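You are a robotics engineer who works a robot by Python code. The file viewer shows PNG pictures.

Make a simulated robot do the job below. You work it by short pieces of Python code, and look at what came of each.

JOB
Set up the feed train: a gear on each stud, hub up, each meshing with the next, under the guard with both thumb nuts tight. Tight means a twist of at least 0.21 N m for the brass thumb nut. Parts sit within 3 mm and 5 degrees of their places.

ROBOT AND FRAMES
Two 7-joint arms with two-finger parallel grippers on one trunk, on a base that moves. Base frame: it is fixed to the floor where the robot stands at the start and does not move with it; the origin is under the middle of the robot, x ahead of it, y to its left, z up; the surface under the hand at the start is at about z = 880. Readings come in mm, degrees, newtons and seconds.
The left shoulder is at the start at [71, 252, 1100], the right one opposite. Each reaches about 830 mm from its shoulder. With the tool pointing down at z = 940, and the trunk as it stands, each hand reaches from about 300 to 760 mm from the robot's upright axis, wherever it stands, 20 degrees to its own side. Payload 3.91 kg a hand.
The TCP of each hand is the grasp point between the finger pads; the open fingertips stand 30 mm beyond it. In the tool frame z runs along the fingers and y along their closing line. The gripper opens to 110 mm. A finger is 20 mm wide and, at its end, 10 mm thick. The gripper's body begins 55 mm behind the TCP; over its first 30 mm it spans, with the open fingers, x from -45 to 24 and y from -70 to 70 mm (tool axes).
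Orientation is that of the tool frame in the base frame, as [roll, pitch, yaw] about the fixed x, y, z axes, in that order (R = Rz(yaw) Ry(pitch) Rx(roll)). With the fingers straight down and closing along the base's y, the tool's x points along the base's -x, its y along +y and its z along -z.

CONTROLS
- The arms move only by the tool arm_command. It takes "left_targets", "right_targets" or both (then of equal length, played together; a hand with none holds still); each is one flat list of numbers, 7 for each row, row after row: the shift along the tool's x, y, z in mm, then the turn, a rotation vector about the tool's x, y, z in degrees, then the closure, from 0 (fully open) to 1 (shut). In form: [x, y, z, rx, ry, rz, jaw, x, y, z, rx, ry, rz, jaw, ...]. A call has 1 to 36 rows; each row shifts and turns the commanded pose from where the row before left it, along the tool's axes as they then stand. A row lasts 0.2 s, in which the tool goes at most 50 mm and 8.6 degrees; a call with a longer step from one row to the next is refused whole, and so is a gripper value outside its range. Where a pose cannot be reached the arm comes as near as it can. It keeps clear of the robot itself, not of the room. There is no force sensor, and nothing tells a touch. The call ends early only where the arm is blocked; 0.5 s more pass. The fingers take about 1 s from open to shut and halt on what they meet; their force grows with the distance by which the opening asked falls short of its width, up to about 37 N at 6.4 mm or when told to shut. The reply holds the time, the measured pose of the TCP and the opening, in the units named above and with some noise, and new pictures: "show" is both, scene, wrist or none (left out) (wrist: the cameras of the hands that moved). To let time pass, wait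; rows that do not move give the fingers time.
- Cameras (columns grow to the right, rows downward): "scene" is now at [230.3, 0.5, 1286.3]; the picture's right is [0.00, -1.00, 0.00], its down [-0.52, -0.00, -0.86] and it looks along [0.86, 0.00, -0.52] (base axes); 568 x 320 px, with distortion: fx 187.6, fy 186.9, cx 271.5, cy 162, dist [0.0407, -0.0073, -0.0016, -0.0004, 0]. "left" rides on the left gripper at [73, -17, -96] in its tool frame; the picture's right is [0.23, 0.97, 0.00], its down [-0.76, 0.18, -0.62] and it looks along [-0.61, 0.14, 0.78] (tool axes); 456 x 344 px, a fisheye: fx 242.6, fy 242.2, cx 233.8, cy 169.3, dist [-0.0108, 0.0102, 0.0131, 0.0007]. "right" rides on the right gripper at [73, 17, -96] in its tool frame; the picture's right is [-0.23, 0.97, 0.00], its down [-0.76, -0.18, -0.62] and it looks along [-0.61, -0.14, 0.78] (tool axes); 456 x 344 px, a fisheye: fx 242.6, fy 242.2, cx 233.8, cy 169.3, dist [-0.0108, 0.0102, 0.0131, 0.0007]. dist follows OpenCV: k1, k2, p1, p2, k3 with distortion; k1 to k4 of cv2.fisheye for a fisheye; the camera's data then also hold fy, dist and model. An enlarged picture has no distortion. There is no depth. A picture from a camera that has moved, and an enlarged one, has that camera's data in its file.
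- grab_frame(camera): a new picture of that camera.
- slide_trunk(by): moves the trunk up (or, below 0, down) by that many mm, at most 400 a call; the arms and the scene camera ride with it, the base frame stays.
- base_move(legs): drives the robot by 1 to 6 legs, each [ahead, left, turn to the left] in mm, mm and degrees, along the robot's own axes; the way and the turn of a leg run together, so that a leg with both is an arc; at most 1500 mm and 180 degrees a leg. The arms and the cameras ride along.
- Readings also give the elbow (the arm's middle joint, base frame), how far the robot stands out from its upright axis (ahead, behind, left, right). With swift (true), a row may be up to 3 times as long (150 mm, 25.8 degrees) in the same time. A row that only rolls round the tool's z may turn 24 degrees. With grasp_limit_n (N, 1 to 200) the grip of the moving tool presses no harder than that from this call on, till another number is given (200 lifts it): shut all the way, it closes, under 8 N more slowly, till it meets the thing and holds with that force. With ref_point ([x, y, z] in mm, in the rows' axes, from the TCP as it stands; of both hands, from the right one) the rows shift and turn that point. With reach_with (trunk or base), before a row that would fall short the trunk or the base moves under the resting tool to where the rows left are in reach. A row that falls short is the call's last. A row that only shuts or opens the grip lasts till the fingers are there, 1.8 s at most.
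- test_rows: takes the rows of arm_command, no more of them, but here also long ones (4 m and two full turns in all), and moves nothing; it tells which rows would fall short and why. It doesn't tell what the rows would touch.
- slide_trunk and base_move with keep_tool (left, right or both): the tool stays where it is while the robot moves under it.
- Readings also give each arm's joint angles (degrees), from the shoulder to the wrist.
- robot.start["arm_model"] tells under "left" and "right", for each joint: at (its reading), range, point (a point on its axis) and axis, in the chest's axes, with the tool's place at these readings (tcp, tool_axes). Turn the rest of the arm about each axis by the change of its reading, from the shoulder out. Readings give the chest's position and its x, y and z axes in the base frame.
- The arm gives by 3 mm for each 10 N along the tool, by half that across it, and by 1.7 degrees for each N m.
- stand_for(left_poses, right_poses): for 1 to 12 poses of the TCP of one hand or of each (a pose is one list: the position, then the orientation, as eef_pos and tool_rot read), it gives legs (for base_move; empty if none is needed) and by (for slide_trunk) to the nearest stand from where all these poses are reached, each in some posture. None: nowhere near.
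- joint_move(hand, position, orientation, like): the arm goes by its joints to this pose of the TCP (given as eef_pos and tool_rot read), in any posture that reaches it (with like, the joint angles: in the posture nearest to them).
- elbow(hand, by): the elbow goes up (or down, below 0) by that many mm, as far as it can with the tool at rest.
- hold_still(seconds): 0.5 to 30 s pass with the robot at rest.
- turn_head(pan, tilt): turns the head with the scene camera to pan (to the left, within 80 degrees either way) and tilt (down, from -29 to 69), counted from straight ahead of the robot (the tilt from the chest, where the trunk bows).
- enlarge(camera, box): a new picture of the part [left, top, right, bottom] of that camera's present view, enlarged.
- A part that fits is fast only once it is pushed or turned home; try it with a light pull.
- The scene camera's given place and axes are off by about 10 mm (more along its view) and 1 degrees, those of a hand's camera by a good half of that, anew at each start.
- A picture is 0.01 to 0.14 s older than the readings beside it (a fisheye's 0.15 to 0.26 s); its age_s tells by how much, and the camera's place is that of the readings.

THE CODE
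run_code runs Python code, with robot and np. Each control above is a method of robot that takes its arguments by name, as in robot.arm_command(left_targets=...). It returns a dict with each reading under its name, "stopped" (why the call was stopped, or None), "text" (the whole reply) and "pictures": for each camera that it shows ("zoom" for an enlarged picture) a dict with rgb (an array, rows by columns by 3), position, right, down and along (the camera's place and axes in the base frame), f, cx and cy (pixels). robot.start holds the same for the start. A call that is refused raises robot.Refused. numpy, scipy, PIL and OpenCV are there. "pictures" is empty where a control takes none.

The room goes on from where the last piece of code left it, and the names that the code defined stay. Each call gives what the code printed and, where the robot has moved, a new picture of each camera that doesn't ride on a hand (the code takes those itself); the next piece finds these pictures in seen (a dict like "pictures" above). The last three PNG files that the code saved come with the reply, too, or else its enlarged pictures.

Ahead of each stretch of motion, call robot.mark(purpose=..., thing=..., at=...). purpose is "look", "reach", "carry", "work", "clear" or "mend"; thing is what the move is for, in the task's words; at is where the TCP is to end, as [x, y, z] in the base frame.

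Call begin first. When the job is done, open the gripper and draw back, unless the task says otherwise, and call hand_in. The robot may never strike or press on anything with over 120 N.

Request:
begin()

```text
The code runs in /workdir/runs/start0.
time: 0.0
left_eef_pos: [319.8, 177.1, 1200.9]
left_tool_rot: [-179.9, -0.1, 180.0]
left_width: 110.2
left_joint angles: [148.5, 40.5, -64.9, 116.2, 133.0, -115.2, 91.0]
left_elbow: [303.7, 448.8, 1243.1]
right_eef_pos: [422.5, -92.4, 1227.0]
right_tool_rot: [179.9, 0.1, 179.9]
right_width: 110.1
right_joint angles: [150.8, 22.3, -74.5, 88.9, -58.8, 115.2, -102.0]
right_elbow: [342.0, -352.6, 1269.9]
trunk travel left (down, up): [-364.0, 150.0]
robot x, y, heading: [-0.6, 2.3, -0.2]
stands out: [467.0, 303.0, 522.0, 424.0]
chest position: [54.3, -0.8, 1109.4]
chest axes: [[0.8682, 0.0, -0.4963], [0.0, 1.0, 0.0], [0.4963, 0.0, 0.8682]]
head pan, tilt: [0.3, 31.2]
at 0 s; pictures: scene
```

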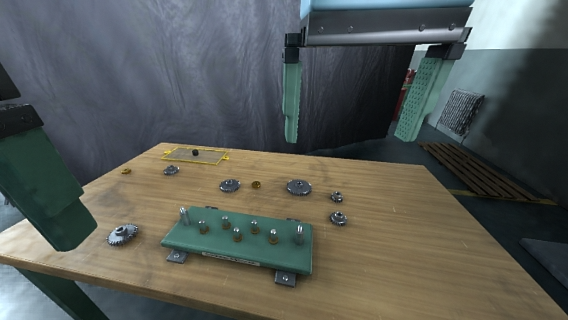

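```python
import numpy as np, cv2
from PIL import Image
print(robot.start.keys())
for k,v in robot.start.items():
    if k not in ('pictures','text'): print(k, v)
p=robot.start['pictures']['scene']
print({k:v for k,v in p.items() if k!='rgb'})
r=robot.enlarge(camera='scene', box=[90,130,370,300])
z=r['pictures']['zoom']; print({k:v for k,v in z.items() if k!='rgb'}, z['rgb'].shape)
```

```text
dict_keys(['stopped', 'text', 'time', 'left_eef_pos', 'left_tool_rot', 'left_width', 'left_joint angles', 'left_elbow', 'right_eef_pos', 'right_tool_rot', 'right_width', 'right_joint angles', 'right_elbow', 'trunk travel left (down, up)', 'robot x, y, heading', 'stands out', 'chest position', 'chest axes', 'head pan, tilt', 'pictures', 'arm_model'])
stopped None
time 0.0
left_eef_pos [319.8, 177.1, 1200.9]
left_tool_rot [-179.9, -0.1, 180.0]
left_width 110.2
left_joint angles [148.5, 40.5, -64.9, 116.2, 133.0, -115.2, 91.0]
left_elbow [303.7, 448.8, 1243.1]
right_eef_pos [422.5, -92.4, 1227.0]
right_tool_rot [179.9, 0.1, 179.9]
right_width 110.1
right_joint angles [150.8, 22.3, -74.5, 88.9, -58.8, 115.2, -102.0]
right_elbow [342.0, -352.6, 1269.9]
trunk travel left (down, up) [-364.0, 150.0]
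robot x, y, heading [-0.6, 2.3, -0.2]
stands out [467.0, 303.0, 522.0, 424.0]
chest position [54.3, -0.8, 1109.4]
chest axes [[0.8682, 0.0, -0.4963], [0.0, 1.0, 0.0], [0.4963, 0.0, 0.8682]]
head pan, tilt [0.3, 31.2]
arm_model {'left': {'at': [148.52, 40.51, -64.9, 116.19, 133.0, -115.17, 90.97], 'range': [[-66.0, 170.0], [-23.0, 147.0], [-147.0, 147.0], [2.0, 144.0], [-164.0, 164.0], [-115.0, 115.0], [-172.0, 172.0]], 'point': [[20.0, 182.0, 0.0], [20.0, 252.0, 0.0], [59.6, 316.9, 64.7], [150.5, 447.5, 237.5], [138.4, 367.0, 300.2], [91.6, 178.0, 375.9], [118.9, 178.0, 328.2]], 'axis': [[0.0, -1.0, 0.0], [-0.8528, 0.0, 0.5223], [-0.3971, -0.6496, -0.6484], [0.9162, -0.3225, -0.238], [0.2241, 0.9045, -0.3627], [-0.8678, 0.0158, -0.4967], [-0.4967, 0.001, 0.8679]], 'slides': [False, False, False, False, False, False, False], 'tcp': [186.0, 177.8, 211.0], 'tool_axes': [[-0.8679, -0.001, -0.4967], [-0.0004, 1.0, -0.0014], [0.4967, -0.001, -0.8679]]}, 'right': {'at': [150.8, 22.29, -74.5, 88.93, -58.77, 115.16, -102.03], 'range': [[-66.0, 170.0], [-23.0, 147.0], [-147.0, 147.0], [2.0, 144.0], [-164.0, 164.0], [-115.0, 115.0], [-172.0, 172.0]], 'point': [[20.0, -182.0, 0.0], [20.0, -252.0, 0.0], [65.1, -289.9, 80.6], [168.6, -351.5, 282.3], [177.6, -276.4, 351.9], [167.8, -91.7, 448.9], [195.2, -91.6, 401.2]], 'axis': [[0.0, -1.0, 0.0], [0.8729, 0.0, -0.4879], [0.4514, -0.3793, 0.8077], [-0.8906, -0.2473, 0.3816], [-0.0466, 0.8844, 0.4645], [-0.8485, 0.2103, -0.4856], [0.4969, 0.0012, -0.8678]], 'slides': [False, False, False, False, False, False, False], 'tcp': [262.2, -91.5, 284.1], 'tool_axes': [[-0.8678, 0.0019, -0.4969], [0.0011, 1.0, 0.002], [0.4969, 0.0012, -0.8678]]}}
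{'position': array([2.3030e+02, 5.0000e-01, 1.2863e+03]), 'right': array([ 0.0049, -1.    ,  0.    ]), 'down': array([-0.5179, -0.0025, -0.8554]), 'along': array([ 0.8554,  0.0042, -0.518 ]), 'f': 187.6, 'cx': 271.5, 'cy': 162.0, 'fy': 186.9, 'dist': array([ 0.0407, -0.0073, -0.0016, -0.0004,  0.    ]), 'model': 'radial', 'age_s': 0.042}
{'position': array([2.3030e+02, 5.0000e-01, 1.2863e+03]), 'right': array([ 0.0049, -1.    ,  0.    ]), 'down': array([-0.5179, -0.0025, -0.8554]), 'along': array([ 0.8554,  0.0042, -0.518 ]), 'f': 356.1, 'cx': 358.3, 'cy': 60.5, 'age_s': 0.042} (319, 568, 3)
at 0 s; pictures: 002_zoom.png
```

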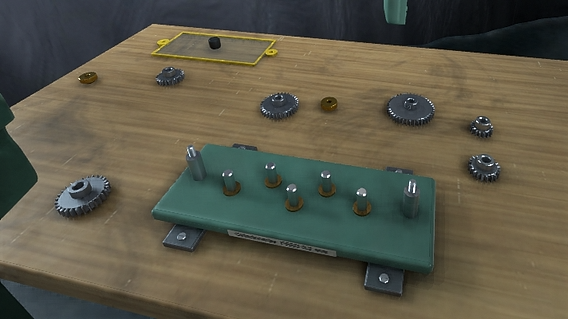

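```python
def zoom(box, cam='scene', name=None, scale=2):
    r=robot.enlarge(camera=cam, box=box)
    z=r['pictures']['zoom']
    if name:
        im=Image.fromarray(z['rgb']); im=im.resize((im.width*scale, im.height*scale), Image.LANCZOS); im.save(name)
    return z
z1=zoom([155,195,325,290],name='a.png')
z2=zoom([195,245,275,275],name='b.png')
z3=zoom([110,140,240,185],name='c.png')
```

```text
at 0 s; pictures: a.png, b.png, c.png
```

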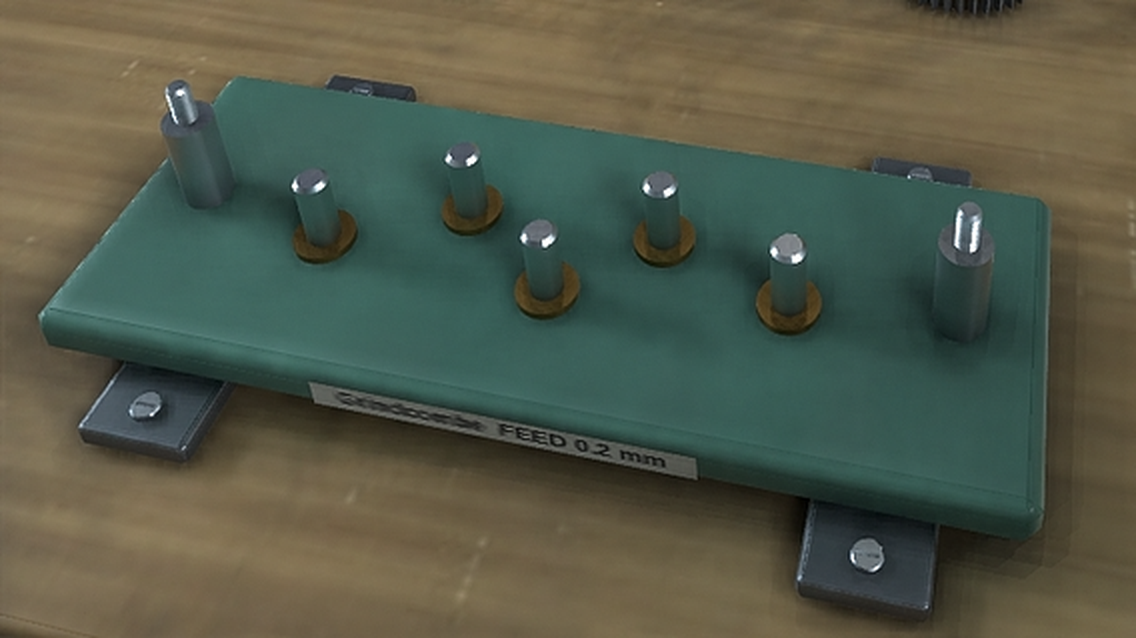

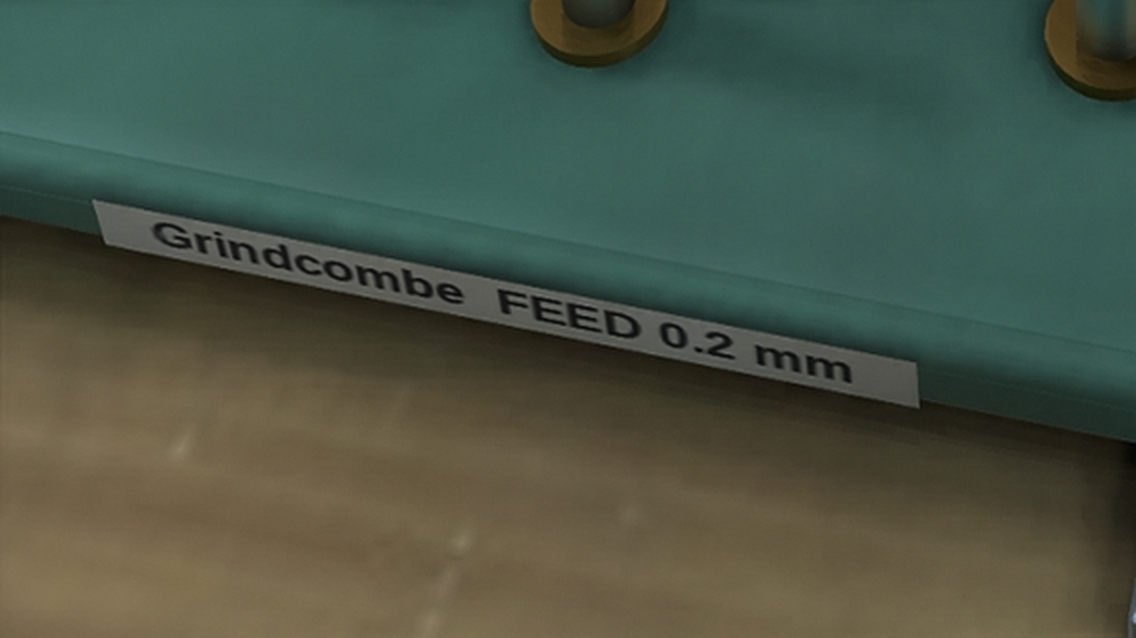

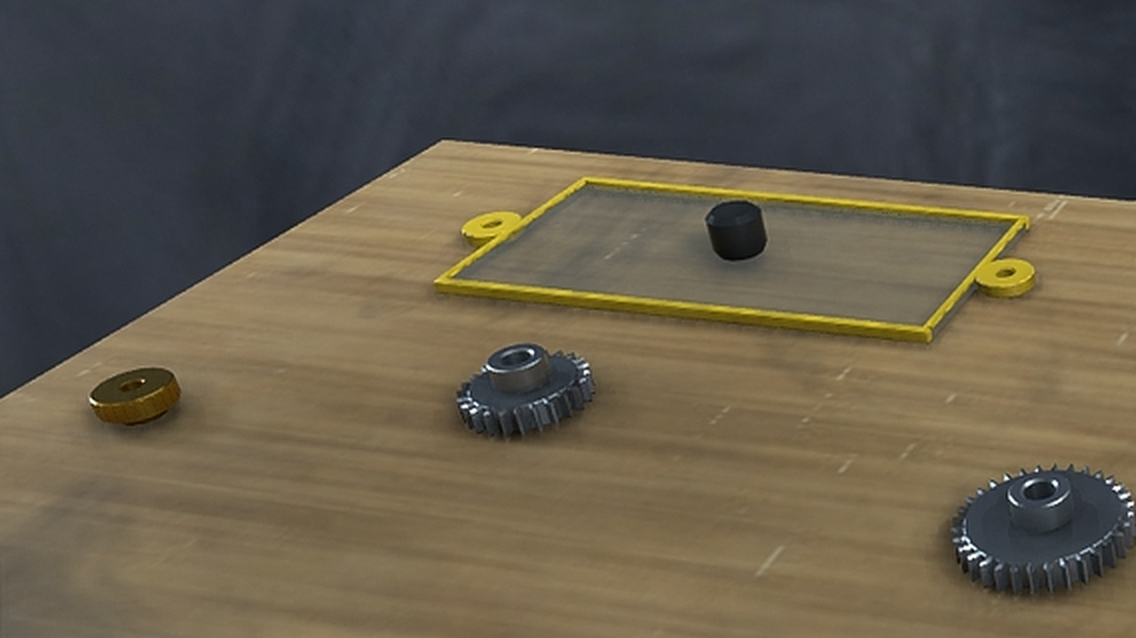

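```python
def zat(u,v,w=60,cam='scene',name=None,scale=2):
    h=w*320/568 if cam=='scene' else w*344/456
    return zoom([u-w/2,v-h/2,u+w/2,v+h/2],cam,name,scale)
Z={}
locs={'A':(123,235),'B':(172,171),'C':(230,186),'D':(299,187),'E':(337,197),'F':(338,218),'N1':(126,171),'N2':(256,185)}
for k,(u,v) in locs.items():
    Z[k]=zat(u,v,50)
    print(k,{a:b for a,b in Z[k].items() if a in('f','cx','cy')},Z[k]['rgb'].shape)
def tile(ims,cols,name):
    h=max(i.shape[0] for i in ims); w=max(i.shape[1] for i in ims)
    rows=(len(ims)+cols-1)//cols
    T=np.zeros((rows*h,cols*w,3),np.uint8)
    for n,i in enumerate(ims):
        T[n//cols*h:n//cols*h+i.shape[0], n%cols*w:n%cols*w+i.shape[1]]=i
    Image.fromarray(T).save(name)
tile([Z[k]['rgb'] for k in 'ABCD'],2,'a.png')
tile([Z[k]['rgb'] for k in ['E','F','N1','N2']],2,'b.png')
```

```text
A {'f': 2128.7, 'cx': 1924.3, 'cy': -653.7} (319, 568, 3)
B {'f': 2128.7, 'cx': 1398.5, 'cy': 57.0} (319, 568, 3)
C {'f': 2116.7, 'cx': 749.9, 'cy': -111.9} (319, 568, 3)
D {'f': 2116.7, 'cx': -25.3, 'cy': -123.6} (319, 568, 3)
E {'f': 2116.7, 'cx': -449.9, 'cy': -235.4} (319, 568, 3)
F {'f': 2116.7, 'cx': -459.8, 'cy': -470.6} (319, 568, 3)
N1 {'f': 2147.0, 'cx': 1910.9, 'cy': 56.6} (319, 568, 3)
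N2 {'f': 2116.7, 'cx': 458.3, 'cy': -101.1} (319, 568, 3)
at 0 s; pictures: a.png, b.png
```

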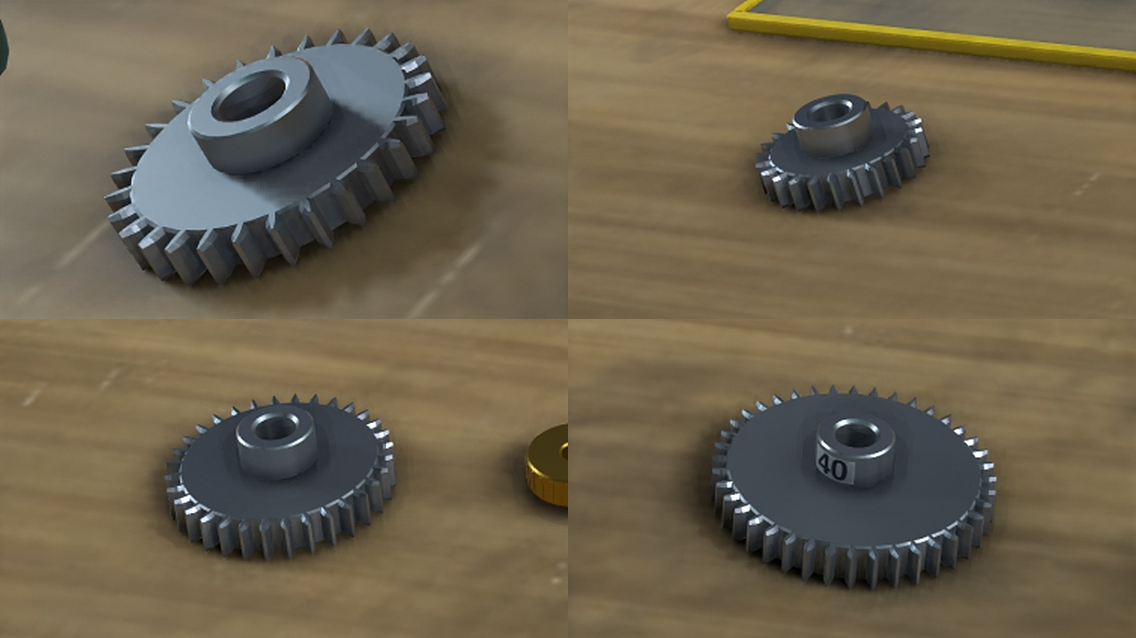

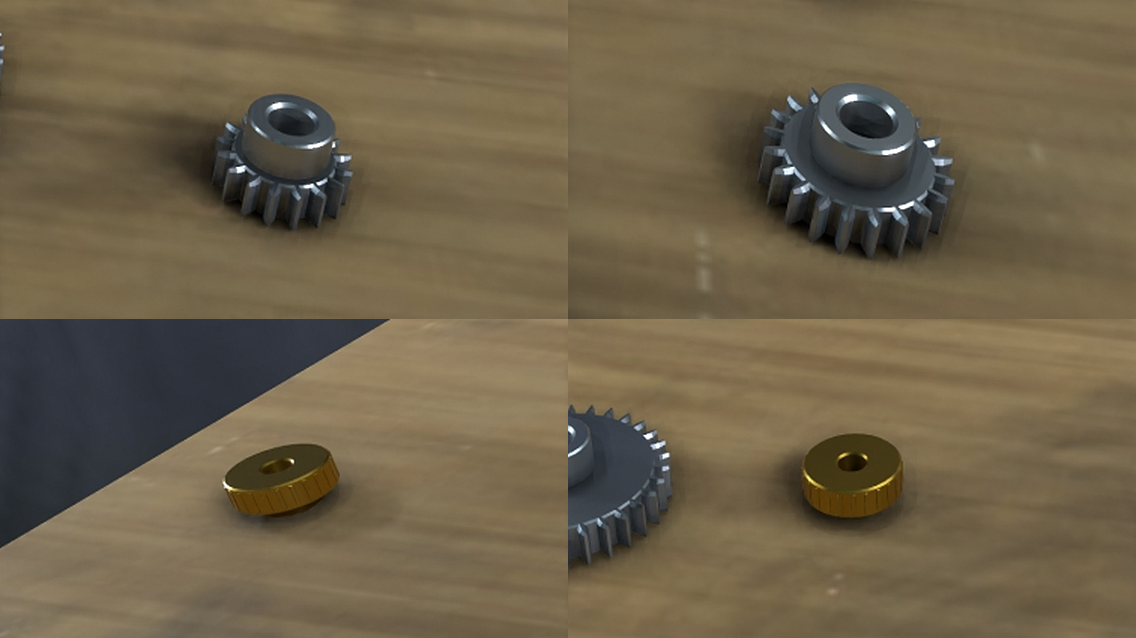

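```python
def camR(p): return np.array([p['right'],p['down'],p['along']],float)  # rows
def proj(p,X):
    X=np.asarray(X,float); sh=X.shape[:-1]; X=X.reshape(-1,3)
    Xc=(X-p['position'])@camR(p).T
    fx=p['f']; fy=p.get('fy',fx); m=p.get('model')
    if m is None or 'dist' not in p:
        uv=np.c_[fx*Xc[:,0]/Xc[:,2]+p['cx'], fy*Xc[:,1]/Xc[:,2]+p['cy']]
    elif m=='radial':
        K=np.array([[fx,0,p['cx']],[0,fy,p['cy']],[0,0,1]])
        uv=cv2.projectPoints(Xc,np.zeros(3),np.zeros(3),K,np.array(p['dist'],float))[0].reshape(-1,2)
    else:
        r=np.hypot(Xc[:,0],Xc[:,1])+1e-12; th=np.arctan2(r,Xc[:,2]); k=p['dist']
        td=th*(1+k[0]*th**2+k[1]*th**4+k[2]*th**6+k[3]*th**8)
        uv=np.c_[fx*td*Xc[:,0]/r+p['cx'], fy*td*Xc[:,1]/r+p['cy']]
    return uv.reshape(sh+(2,))
def ray(p,u,v):
    fx=p['f']; fy=p.get('fy',fx); m=p.get('model')
    if m is None or 'dist' not in p:
        d=np.array([(u-p['cx'])/fx,(v-p['cy'])/fy,1.])
    elif m=='radial':
        K=np.array([[fx,0,p['cx']],[0,fy,p['cy']],[0,0,1]])
        x=cv2.undistortPoints(np.array([[[u,v]]],float),K,np.array(p['dist'],float)).ravel(); d=np.array([x[0],x[1],1.])
    else:
        x=(u-p['cx'])/fx; y=(v-p['cy'])/fy; td=np.hypot(x,y)+1e-12; th=td;k=p['dist']
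        for _ in range(20):
            f=th*(1+k[0]*th**2+k[1]*th**4+k[2]*th**6+k[3]*th**8)-td
            th-=f/(1+3*k[0]*th**2+5*k[1]*th**4+7*k[2]*th**6+9*k[3]*th**8)
        d=np.array([np.sin(th)*x/td,np.sin(th)*y/td,np.cos(th)])
    d=camR(p).T@d; return d/np.linalg.norm(d)
def hit(p,u,v,z):
    d=ray(p,u,v); return p['position']+d*(z-p['position'][2])/d[2]
def topview(p,cx,cy,z,half=40,res=0.2):
    n=int(2*half/res); a=(np.arange(n)-n/2+0.5)*res
    X=cx-a[:,None]+0*a[None,:]; Y=cy-a[None,:]+0*a[:,None]
    uv=proj(p,np.dstack([X,Y,np.full_like(X,z)])).astype(np.float32)
    return cv2.remap(p['rgb'],uv[...,0],uv[...,1],cv2.INTER_CUBIC)
hubpx={'A':(250,95),'B':(828-568,110),'C':(275,427-319),'D':(855-568,435-319),'E':(290,120),'F':(868-568,116),'N1':(278,467-319),'N2':(852-568,462-319)}
ims=[];G={}
for k in hubpx:
    P=hit(Z[k],*hubpx[k],902 if len(k)==1 else 894); G[k]=P; print(k,P.round(1))
    ims.append(topview(Z[k],P[0],P[1],890 if len(k)==1 else 894,50,0.25))
tile(ims,4,'a.png')
studtop=[(309,181),(462,154),(538,232),(660,183),(788,246)]
studbase=[(325,234),(471,207),(547,287),(664,239),(788,304)]
posttop=[(177,88),(968,210)]; postbase=[(208,195),(960,325)]
for zz in (900,905,910):
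  S=np.array([hit(z1,u/2,v/2,zz) for u,v in studbase]); print(S.round(1), np.linalg.norm(np.diff(S,axis=0),axis=1).round(1))
print([hit(z1,u/2,v/2,905) for u,v in postbase])
```

```text
A [544.5 371.2 902. ]
B [828.8 384.6 902. ]
C [737.2 145.1 902. ]
D [728.8 -89.3 902. ]
E [ 677.6 -200.3  902. ]
F [ 593.5 -180.4  902. ]
N1 [817.3 541.6 894. ]
N2 [736.2  55.4 894. ]
[[543.5 168.6 900. ]
 [556.2 117.2 900. ]
 [521.2  82.9 900. ]
 [541.9  43.1 900. ]
 [514.7  -2.4 900. ]] [52.9 49.  44.9 53.1]
[[539.5 166.4 905. ]
 [551.9 115.7 905. ]
 [517.4  81.8 905. ]
 [537.9  42.6 905. ]
 [511.   -2.4 905. ]] [52.2 48.4 44.3 52.4]
[[535.4 164.2 910. ]
 [547.7 114.2 910. ]
 [513.6  80.8 910. ]
 [533.8  42.  910. ]
 [507.3  -2.4 910. ]] [51.5 47.7 43.7 51.7]
[array([557.06528154, 215.97113602, 905.        ]), array([503.11013732, -60.75219648, 905.        ])]
at 0 s; pictures: a.png
```

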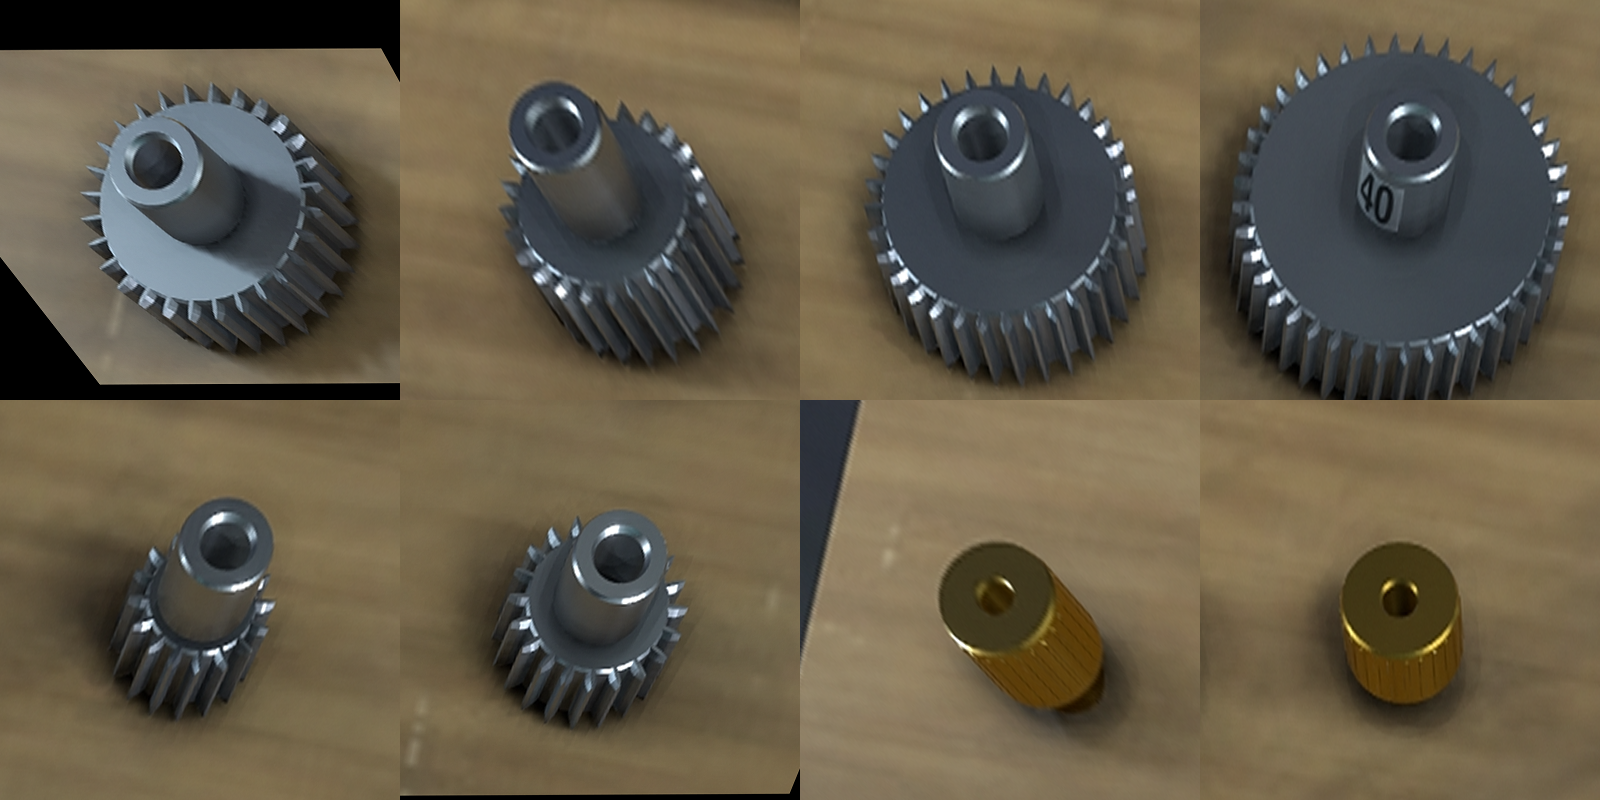

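```python
rl=robot.grab_frame(camera='left'); rr=robot.grab_frame(camera='right')
pl=rl['pictures']['left']; pr=rr['pictures']['right']
print(rl['text'])
print({k:v for k,v in pl.items() if k!='rgb'})
tile([cv2.resize(pl['rgb'],None,fx=2,fy=2),cv2.resize(pr['rgb'],None,fx=2,fy=2)],2,'a.png')
p0=robot.start['pictures']['scene']
for nm,(u,v) in {'edge1':(0,262),'edge2':(160,297),'edge3':(250,319),'corner':(160,142),'corner2':(422,165),'side':(85,187),'side2':(565,315)}.items(): print(nm,hit(p0,u,v,880).round(0))
for nm,(u,v,z) in {'knob':(736,212,905),'earL':(492,224,885),'earR':(1007,272,885),'c1':(586,180,885),'c2':(1028,218,885),'c3':(930,331,885),'c4':(435,282,885)}.items(): print(nm,hit(z3,u/2,v/2,z).round(1))
```

```text
taken
{'position': array([ 246.7,  161.4, 1295.7]), 'right': array([-0.2289,  0.9734, -0.0017]), 'down': array([0.7611, 0.1801, 0.6232]), 'along': array([ 0.607 ,  0.1415, -0.7821]), 'f': 242.6, 'cx': 233.8, 'cy': 169.3, 'fy': 242.2, 'dist': array([-0.0108,  0.0102,  0.0131,  0.0007]), 'model': 'fisheye', 'age_s': 0.192}
edge1 [479. 586. 880.]
edge2 [407. 211. 880.]
edge3 [373.  38. 880.]
corner [1091.  561.  880.]
corner2 [ 880. -596.  880.]
side [735. 624. 880.]
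side2 [ 387. -508.  880.]
knob [953.7 334.1 905. ]
earL [978.2 469.6 885. ]
earR [930.9 200.6 885. ]
c1 [1027.4  443.3  885. ]
c2 [985.9 201.7 885. ]
c3 [877.3 223.9 885. ]
c4 [920.1 469.1 885. ]
at 0 s; pictures: a.png
```

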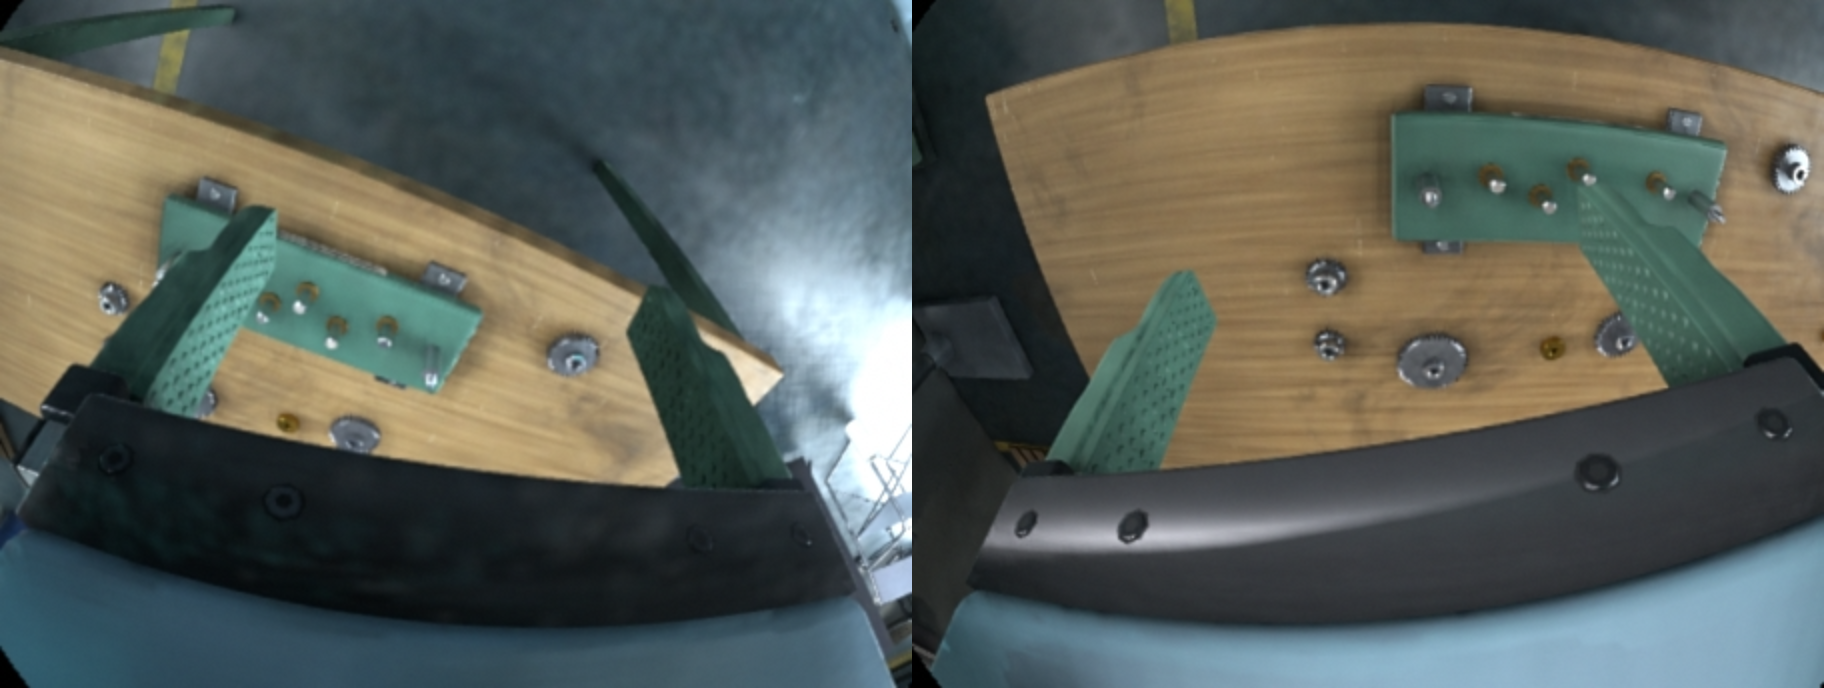

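```python
def pose(x,y,z,yaw=0): return [x,y,z,180,0,180+yaw]
tests={'guard':([pose(954,334,925,-11)],None),
 'B':([pose(829,385,925)],None),'N1':([pose(817,542,915)],None),'C':([pose(737,145,925)],None),
 'allL':([pose(954,334,925,-11),pose(829,385,925),pose(817,542,915),pose(737,145,925),pose(544,371,925),pose(552,116,945),pose(511,-2,945),pose(557,216,975),pose(530,78,980,-11)],None),
 'all':([pose(954,334,925,-11),pose(829,385,925),pose(817,542,915),pose(737,145,925),pose(544,371,925),pose(552,116,945),pose(511,-2,945),pose(557,216,975),pose(530,78,980,-11)],[pose(678,-200,925),pose(593,-180,925),pose(736,55,915),pose(539,166,945),pose(503,-61,975)])}
for k,(l,r_) in tests.items():
    kw={'left_poses':l}
    if r_: kw['right_poses']=r_
    try:
        o=robot.stand_for(**kw); print(k,o['text'])
    except Exception as e: print(k,e)
```

```text
guard legs: [[300.0, 75.0, 0.0], [0.0, 0.0, -15.0]]
by: 0.0
B legs: [[225.0, 0.0, 0.0], [0.0, 0.0, -15.0]]
by: 0.0
N1 legs: [[300.0, 150.0, 0.0]]
by: 0.0
C legs: [[150.0, -75.0, 0.0]]
by: 0.0
allL legs: [[150.0, 450.0, 0.0], [0.0, 0.0, -60.0]]
by: -200.0
all legs: None
by: None
at 0 s; pictures: scene
```

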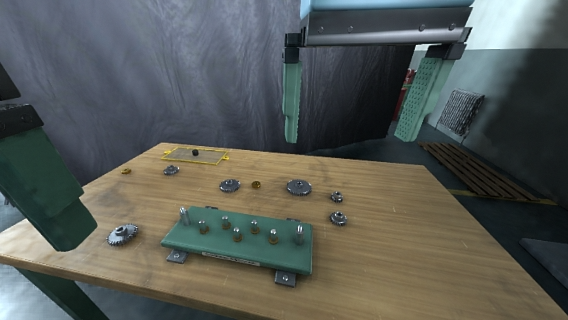

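```python
import pickle
PIC={}
PIC['s0_plate']=z1; PIC['s0_guard']=z3
for k in Z: PIC['s0_'+k]=Z[k]
PIC['r0_plate']=zoom([235,45,415,135],'right','a.png')
PIC['l0_plate']=zoom([115,120,245,205],'left','b.png')
PIC['s0_guard2']=zat(195,155,80,name='c.png')
for k in ['r0_plate','l0_plate']: print({a:b for a,b in PIC[k].items() if a!='rgb'},PIC[k]['rgb'].shape)
```

```text
{'position': array([ 350.4,  -75. , 1322. ]), 'right': array([0.227 , 0.9739, 0.0027]), 'down': array([ 0.7612, -0.1792,  0.6233]), 'along': array([ 0.6075, -0.1393, -0.782 ]), 'f': 439.6, 'cx': -2.3, 'cy': 416.6, 'age_s': 0.192} (456, 456, 3)
{'position': array([ 246.7,  161.4, 1295.7]), 'right': array([-0.2289,  0.9734, -0.0017]), 'down': array([0.7611, 0.1801, 0.6232]), 'along': array([ 0.607 ,  0.1415, -0.7821]), 'f': 773.9, 'cx': 419.6, 'cy': 252.4, 'age_s': 0.192} (456, 456, 3)
at 0 s; pictures: a.png, b.png, c.png
```

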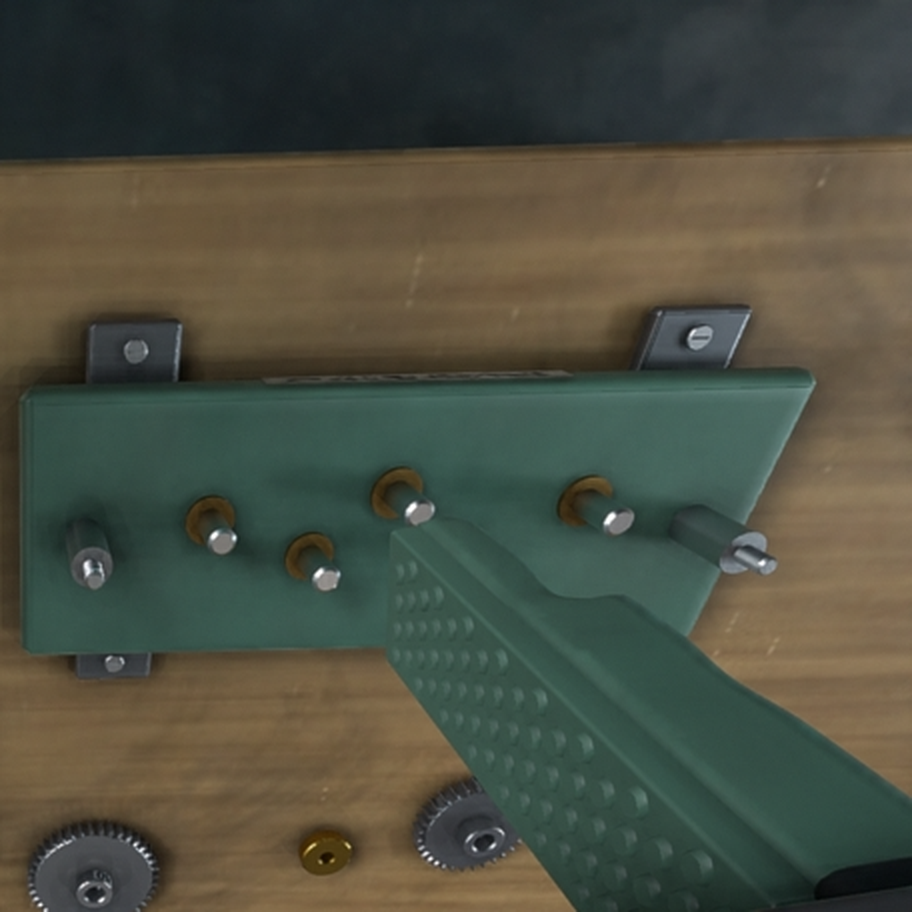

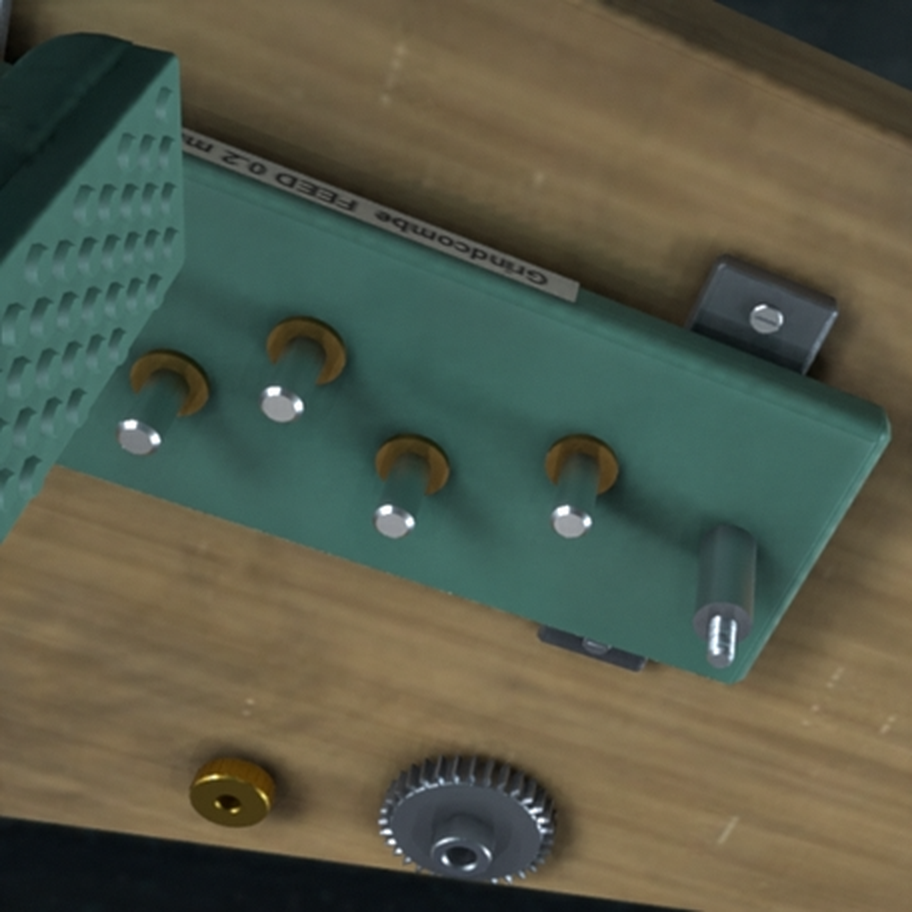

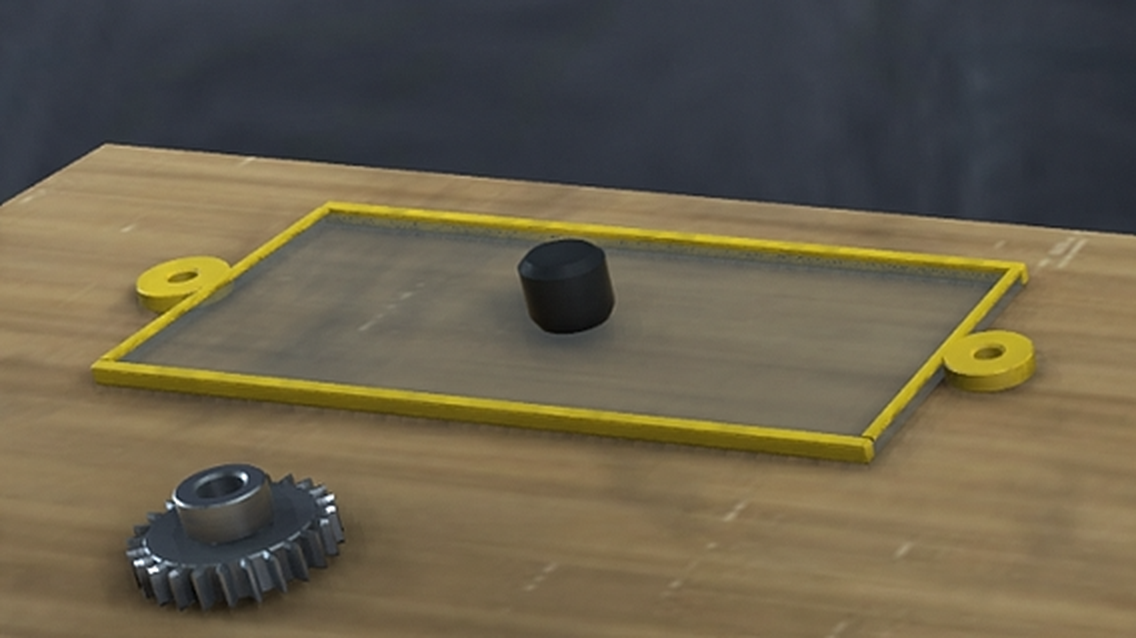

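```python
from scipy.optimize import least_squares
from scipy.spatial.transform import Rotation as Rot
CAM={'s':'scene','l':'left','r':'right'}
OBS=[]  # (pickey, obj, level, u, v, sigma_px)
def add(k,obj,lev,u,v,sc=2,sig=1.0): OBS.append((k,obj,lev,(u+0.5)/sc-0.5,(v+0.5)/sc-0.5,sig))
for i,(t,b) in enumerate(zip(studtop,studbase)):
    add('s0_plate','S%d'%(i+1),'stud',*t); add('s0_plate','S%d'%(i+1),'wash',*b,sig=1.5)
add('s0_plate','PL','thr',177,87); add('s0_plate','PR','thr',968,209); add('s0_plate','PL','post',186,116,sig=1.5); add('s0_plate','PR','post',966,244,sig=1.5)
add('s0_plate','bL','bolt',145,404); add('s0_plate','bR','bolt',867,553)
for o,l,u,v in [('S1','stud',619,521),('S3','stud',420,511),('S4','stud',326,579),('S5','stud',222,540),('S1','wash',586,502),('S3','wash',398,494),('S4','wash',310,558),('S5','wash',210,521),('PL','thr',768,565),('PL','post',743,553),('PR','thr',95,578),('PR','post',91,567),('bL','bolt',700,338),('bR','bolt',136,351),('N2','nut',326,856),('C','hub',485,843),('D','hub',95,891)]:
    add('r0_plate',o,l,u,v)
for o,l,u,v in [('S1','stud',572,522),('S2','stud',394,522),('S3','stud',282,405),('S4','stud',139,438),('S1','wash',582,467),('S2','wash',412,467),('S3','wash',306,352),('S4','wash',169,386),('PL','thr',720,658),('PL','post',723,621),('bL','bolt',766,320),('N2','nut',229,802),('C','hub',461,855)]:
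    add('l0_plate',o,l,u,v)
for k in hubpx: add('s0_'+k,k,'hub' if len(k)==1 else 'nut',*hubpx[k],sc=1,sig=2.5)
add('s0_guard2','GL','ear',183,276); add('s0_guard2','GR','ear',989,352); add('s0_guard2','GK','knob',561,254,sig=3)
XY={'S1':(539,166),'S2':(552,116),'S3':(517,82),'S4':(538,43),'S5':(511,-2),'PL':(557,216),'PR':(503,-61),'bL':(470,190),'bR':(430,-30),'GL':(978,470),'GR':(931,200),'GK':(954,334)}
for k in G: XY[k]=tuple(G[k][:2])
LEV={'stud':930,'wash':905,'thr':955,'post':940,'bolt':888,'nut':894,'hub':902,'ear':886,'knob':905}
LEVPRI={'hub':(902,2),'ear':(886,3),'knob':(905,5)}
CE={'scene':np.zeros(6),'left':np.zeros(6),'right':np.zeros(6)}
def corr(p,cam,ce=None):
    e=(ce or CE)[cam]; R=camR(p); U,_,Vt=np.linalg.svd(R); R=U@Vt
    q=dict(p); q['position']=p['position']+R.T@e[:3]
    R2=Rot.from_rotvec(np.radians(e[3:])).as_matrix().T@R
    q['right'],q['down'],q['along']=R2; return q
def PC(k): return corr(PIC[k],CAM[k[0]])
EXTRA=[]
def BA(verbose=True):
    ok=list(XY); lk=list(LEV); ck=list(CE)
    x0=np.r_[np.ravel([XY[k] for k in ok]),[LEV[k] for k in lk],np.ravel([CE[k] for k in ck])]
    def unpack(x):
        xy={k:x[2*i:2*i+2] for i,k in enumerate(ok)}; n=2*len(ok)
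        lv={k:x[n+i] for i,k in enumerate(lk)}; n+=len(lk)
        ce={k:x[n+6*i:n+6*i+6] for i,k in enumerate(ck)}; return xy,lv,ce
    def res(x):
        xy,lv,ce=unpack(x); out=[]; cache={}
        for k,o,l,u,v,s in OBS:
            if k not in cache: cache[k]=corr(PIC[k],CAM[k[0]],ce)
            out+=list((proj(cache[k],np.r_[xy[o],lv[l]])-[u,v])/s)
        for k in ck:
            sg=(8,1) if k=='scene' else (4,0.5)
            out+=list(ce[k][:3]/sg[0])+list(ce[k][3:]/sg[1])
        for k,(m,s) in LEVPRI.items(): out.append((lv[k]-m)/s)
        for f in EXTRA: out+=list(np.atleast_1d(f(xy,lv,ce)))
        return np.array(out)
    s=least_squares(res,x0,loss='soft_l1',f_scale=2)
    xy,lv,ce=unpack(s.x); XY.update(xy); LEV.update(lv); CE.update(ce)
    sd=np.sqrt(np.diag(np.linalg.pinv(s.jac.T@s.jac))); sxy,slv,sce=unpack(sd)
    if verbose:
        print('rms',np.sqrt(np.mean(s.fun**2)))
        for k in ok: print(k,np.round(XY[k],1),np.round(sxy[k],1))
        print({k:(round(LEV[k],1),round(slv[k],1)) for k in lk})
        for k in ck: print(k,CE[k].round(2),sce[k].round(2))
    return s
s=BA()
S=np.array([XY['S%d'%i] for i in range(1,6)]); print(np.linalg.norm(np.diff(S,axis=0),axis=1), np.linalg.norm(XY['PL']-XY['PR']),np.linalg.norm(XY['GL']-XY['GR']))
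```

```text
rms 0.3862642572013178
S1 [543.7 157.1] [5.1 4. ]
S2 [555.5 105.8] [5.3 3.9]
S3 [519.9  72.8] [4.8 3.7]
S4 [541.   33.4] [5.1 3.8]
S5 [512.8 -11.3] [4.8 3.7]
PL [566.5 207.6] [5.3 4.3]
PR [507.5 -69. ] [4.7 3.8]
bL [489.9 203.8] [5.  4.3]
bR [439.  -33.7] [4.5 3.7]
GL [1012.   470.7] [13.6  9.6]
GR [954.5 192.8] [11.6  6.2]
GK [987.5 333.5] [15.8  8.9]
A [555.3 365.6] [5.4 5.6]
B [852.1 381.8] [9.3 7.1]
C [750.6 136. ] [7.  4.7]
D [ 736.6 -101.7] [6.9 4.7]
E [ 681.7 -212.5] [6.5 5.2]
F [ 595.8 -190.7] [5.4 4.7]
N1 [844.7 545.2] [10.6  9.9]
N2 [748.8  44.8] [7.6 4.6]
{'stud': (np.float64(936.7), np.float64(2.9)), 'wash': (np.float64(909.6), np.float64(3.0)), 'thr': (np.float64(960.0), np.float64(2.8)), 'post': (np.float64(944.5), np.float64(2.9)), 'bolt': (np.float64(890.7), np.float64(3.6)), 'nut': (np.float64(893.7), np.float64(3.4)), 'hub': (np.float64(902.5), np.float64(2.0)), 'ear': (np.float64(886.0), np.float64(3.0)), 'knob': (np.float64(905.0), np.float64(5.0))}
scene [ 8.39  5.95 -1.23  1.12  0.34  0.67] [3.55 3.3  3.2  0.37 0.38 0.29]
left [ 2.92 -1.95 -1.32  0.13  0.67  0.27] [3.83 3.13 3.1  0.34 0.41 0.33]
right [ 0.59  2.53  3.31  0.22 -0.35 -0.02] [3.38 3.49 3.16 0.38 0.37 0.34]
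[52.70898413 48.5562499  44.72470726 52.79167996] 282.73841005575207 283.7867491443756
at 0 s; pictures: none, as the robot has not moved
```

```python
AM=robot.start['arm_model']
def rotm(a,t):
    return Rot.from_rotvec(np.asarray(a)/np.linalg.norm(a)*np.radians(t)).as_matrix()
def fk_chest(hand,q,jac=False):
    m=AM[hand]; R=np.eye(3); t=np.zeros(3); ax=[];pt=[]
    for i in range(7):
        a=np.array(m['axis'][i]); p=np.array(m['point'][i])
        ax.append(R@a); pt.append(R@p+t)
        Ri=rotm(a,q[i]-m['at'][i]); t=R@(p-Ri@p)+t; R=R@Ri
    P=R@np.array(m['tcp'])+t; RT=R@np.array(m['tool_axes']).T
    if jac:
        J=np.array([np.r_[np.cross(a,P-p),a*200] for a,p in zip(ax,pt)]).T*np.pi/180
        return P,RT,J,pt
    return P,RT
CH0=(np.array([54.9,-2.9,1109.4]),np.array(robot.start['chest axes']).T)
def chest_at(bx,by,h,dz=0):
    Rz=rotm([0,0,1],h); return Rz@(np.array([54.9,-1.0,1109.4+dz]))+[bx,by,0], Rz@CH0[1]
def RT(yaw=0,tilt=0):
    # tool down; yaw about base z; tilt>0: fingers point forward (away from robot)
    return rotm([0,0,1],yaw)@rotm([0,1,0],-tilt)@np.diag([-1.,1,-1])
def ik(hand,P,R,ch,q0,it=80,marg=4):
    Pc=ch[1].T@(np.asarray(P,float)-ch[0]); Rc=ch[1].T@R
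    rg=np.array(AM[hand]['range']); lo,hi=rg[:,0]+marg,rg[:,1]-marg
    q=np.clip(np.array(q0,float),lo,hi)
    for _ in range(it):
        p,r,J,pt=fk_chest(hand,q,True)
        e=np.r_[Pc-p,200*Rot.from_matrix(Rc@r.T).as_rotvec()]
        if np.linalg.norm(e)<0.2: break
        free=np.ones(7,bool)
        for _2 in range(3):
            Jf=J*free; dq=Jf.T@np.linalg.solve(Jf@Jf.T+0.05*np.eye(6),e)
            bad=((q<=lo+1e-6)&(dq<0))|((q>=hi-1e-6)&(dq>0))
            if not bad.any(): break
            free&=~bad
        dq*=min(1,12/np.abs(dq).max()); q=np.clip(q+dq,lo,hi)
    return q,np.linalg.norm(e),ch[1]@pt[3]+ch[0]
q0={'left':robot.start['left_joint angles'],'right':robot.start['right_joint angles']}
np.set_printoptions(suppress=True,precision=1,linewidth=170)
def check(st):
    ch=chest_at(*st); print('stand',st)
    for h,o,z,yaw in [('left','GK',925,-12),('left','N1',915,-12),('left','B',925,-12),('left','C',925,-12),('left','A',925,-12),('left','S2',950,-12),('left','S4',950,-12),('left','S5',950,-12),('left','PL',985,-12),('right','E',925,-12),('right','F',925,-12),('right','N2',915,-12),('right','S1',950,-12),('right','S3',950,-12),('right','PR',985,-12)]:
        q,e,el=ik(h,np.r_[XY[o],z],RT(yaw),ch,q0[h]); print(h,o,q.round(0),round(e,1),el.round(0))
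check((270,80,-12,0))
```

```text
stand (270, 80, -12, 0)
left GK [118.  41. -84.  55.  86. -94.  14.] 0.0 [ 700.  443. 1096.]
left N1 [120.  80. -89.  86.  90. -91.   6.] 0.0 [ 543.  609. 1100.]
left B [114.  67. -80.  98.  88. -95.  31.] 0.0 [ 607.  567. 1088.]
left C [118.  40. -85. 114.  90. -94.  74.] 0.1 [ 701.  440. 1094.]
left A [126.  96. -93. 140. 106. -96.  45.] 76.2 [ 459.  638. 1098.]
left S2 [132.  26. -91. 140. 102. -85. 113.] 8.6 [ 716.  363. 1167.]
left S4 [133.  12. -91. 132. 101. -83. 119.] 0.0 [ 718.  284. 1173.]
left S5 [136.   2. -92. 126. 102. -80. 122.] 0.1 [ 704.  226. 1189.]
left PL [145.  47. -97. 140. 118. -87.  90.] 45.8 [ 661.  482. 1203.]
right E [ 122.   47.  -90.  115.  -88.   91. -112.] 0.0 [ 486. -451. 1110.]
right F [123.  52. -90. 134. -87.  90. -98.] 0.0 [ 461. -468. 1112.]
right N2 [125.   2. -96.  85. -84.  85. -98.] 0.0 [ 617. -233. 1128.]
right S1 [139. -14. -93. 108. -75.  77. -61.] 0.0 [ 604. -140. 1200.]
right S3 [138.  -0. -93. 125. -77.  77. -56.] 0.0 [ 604. -218. 1202.]
right PR [131.  27. -82. 140. -71.  91. -66.] 13.3 [ 559. -367. 1166.]
at 0 s; pictures: none, as the robot has not moved
```

```python
robot.mark(purpose='look',thing='room between the base and the table',at=[320,177,1201])
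r=robot.turn_head(pan=0,tilt=66)
print(r['text'])
p1=r['pictures']['scene']; print({a:b for a,b in p1.items() if a!='rgb'})
Image.fromarray(cv2.resize(p1['rgb'],None,fx=2,fy=2,interpolation=cv2.INTER_CUBIC)).save('a.png')
```

```text
time: 1.0
left_eef_pos: [319.8, 177.1, 1200.9]
left_tool_rot: [-179.9, -0.1, 180.0]
left_width: 110.2
left_joint angles: [148.5, 40.5, -64.9, 116.2, 133.0, -115.2, 91.0]
left_elbow: [303.7, 448.8, 1243.1]
right_eef_pos: [422.5, -92.3, 1227.0]
right_tool_rot: [179.9, 0.1, 179.9]
right_width: 110.1
right_joint angles: [150.8, 22.3, -74.5, 88.9, -58.8, 115.2, -102.0]
right_elbow: [342.0, -352.6, 1269.9]
trunk travel left (down, up): [-364.0, 150.0]
robot x, y, heading: [-0.6, 2.3, -0.2]
stands out: [467.0, 303.0, 522.0, 424.0]
chest position: [54.3, -0.8, 1109.4]
chest axes: [[0.8682, 0.0, -0.4963], [0.0, 1.0, 0.0], [0.4963, 0.0, 0.8682]]
head pan, tilt: [0.3, 31.2]
cut short: leg 1
{'position': array([ 230.3,    0.5, 1286.3]), 'right': array([ 0., -1.,  0.]), 'down': array([-0.5, -0. , -0.9]), 'along': array([ 0.9,  0. , -0.5]), 'f': 187.6, 'cx': 271.5, 'cy': 162.0, 'fy': 186.9, 'dist': array([ 0., -0., -0., -0.,  0.]), 'model': 'radial', 'age_s': 0.046}
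at 1 s; pictures: scene, a.png
```

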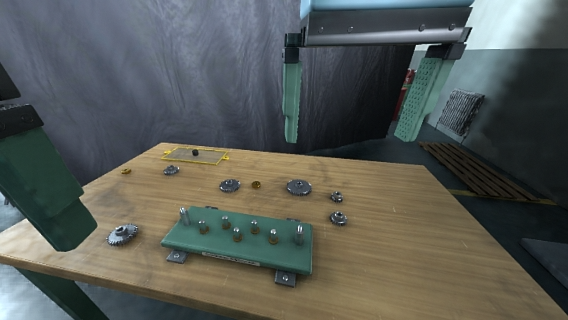

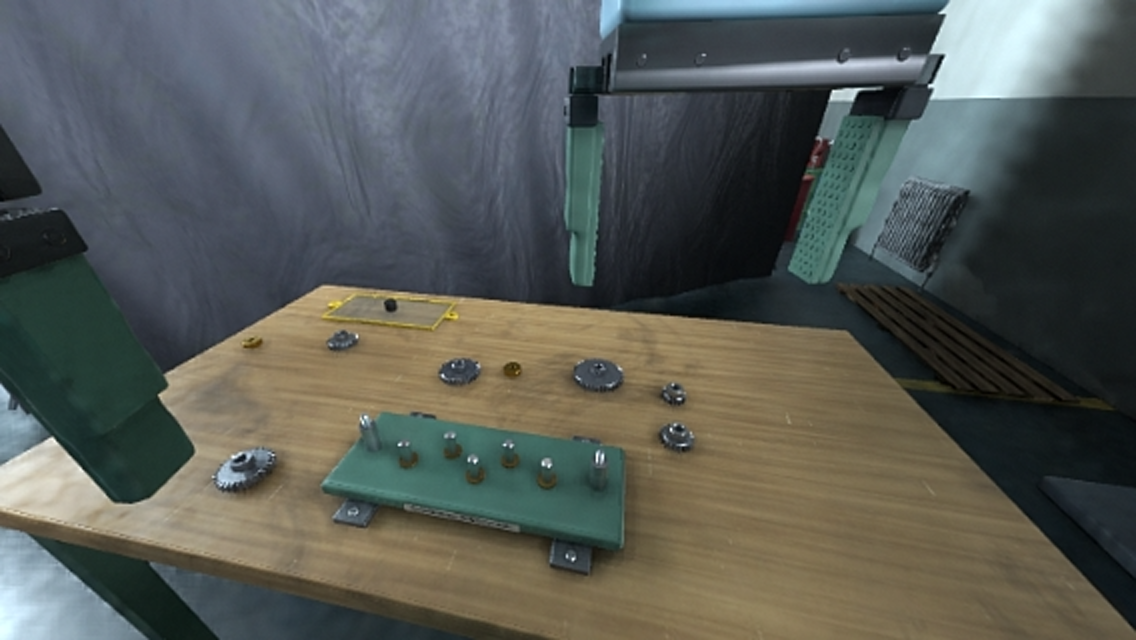

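```python
print(repr(r['stopped'])); print(r.keys())
print([m for m in dir(robot) if not m.startswith('_')])
help(robot.turn_head)
def rows_to(R0,P0,R1,P1):
    return list(R0.T@(np.asarray(P1)-P0))+list(np.degrees(Rot.from_matrix(R0.T@R1).as_rotvec()))
def Rof(rpy): return Rot.from_euler('xyz',rpy,degrees=True).as_matrix()
Rr=Rof(r['right_tool_rot']); Pr=np.array(r['right_eef_pos'])
o=robot.test_rows(right_targets=rows_to(Rr,Pr,RT(0),[*XY['F'],1000])+[0.5]); print(o['text'])
o=robot.test_rows(right_targets=rows_to(Rr,Pr,RT(0),[*XY['E'],925])+[0.5]); print(o['text'])
Rl=Rof(r['left_tool_rot']); Pl=np.array(r['left_eef_pos'])
o=robot.test_rows(left_targets=rows_to(Rl,Pl,RT(0),[*XY['A'],925])+[0.5]); print(o['text'])
```

```text
None
dict_keys(['stopped', 'text', 'time', 'left_eef_pos', 'left_tool_rot', 'left_width', 'left_joint angles', 'left_elbow', 'right_eef_pos', 'right_tool_rot', 'right_width', 'right_joint angles', 'right_elbow', 'trunk travel left (down, up)', 'robot x, y, heading', 'stands out', 'chest position', 'chest axes', 'head pan, tilt', 'cut short', 'pictures'])
['Refused', 'start']
Help on function call in module __main__:

call(**given)

every row is in reach
every row is in reach
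every row is in reach
at 1 s; pictures: scene
```

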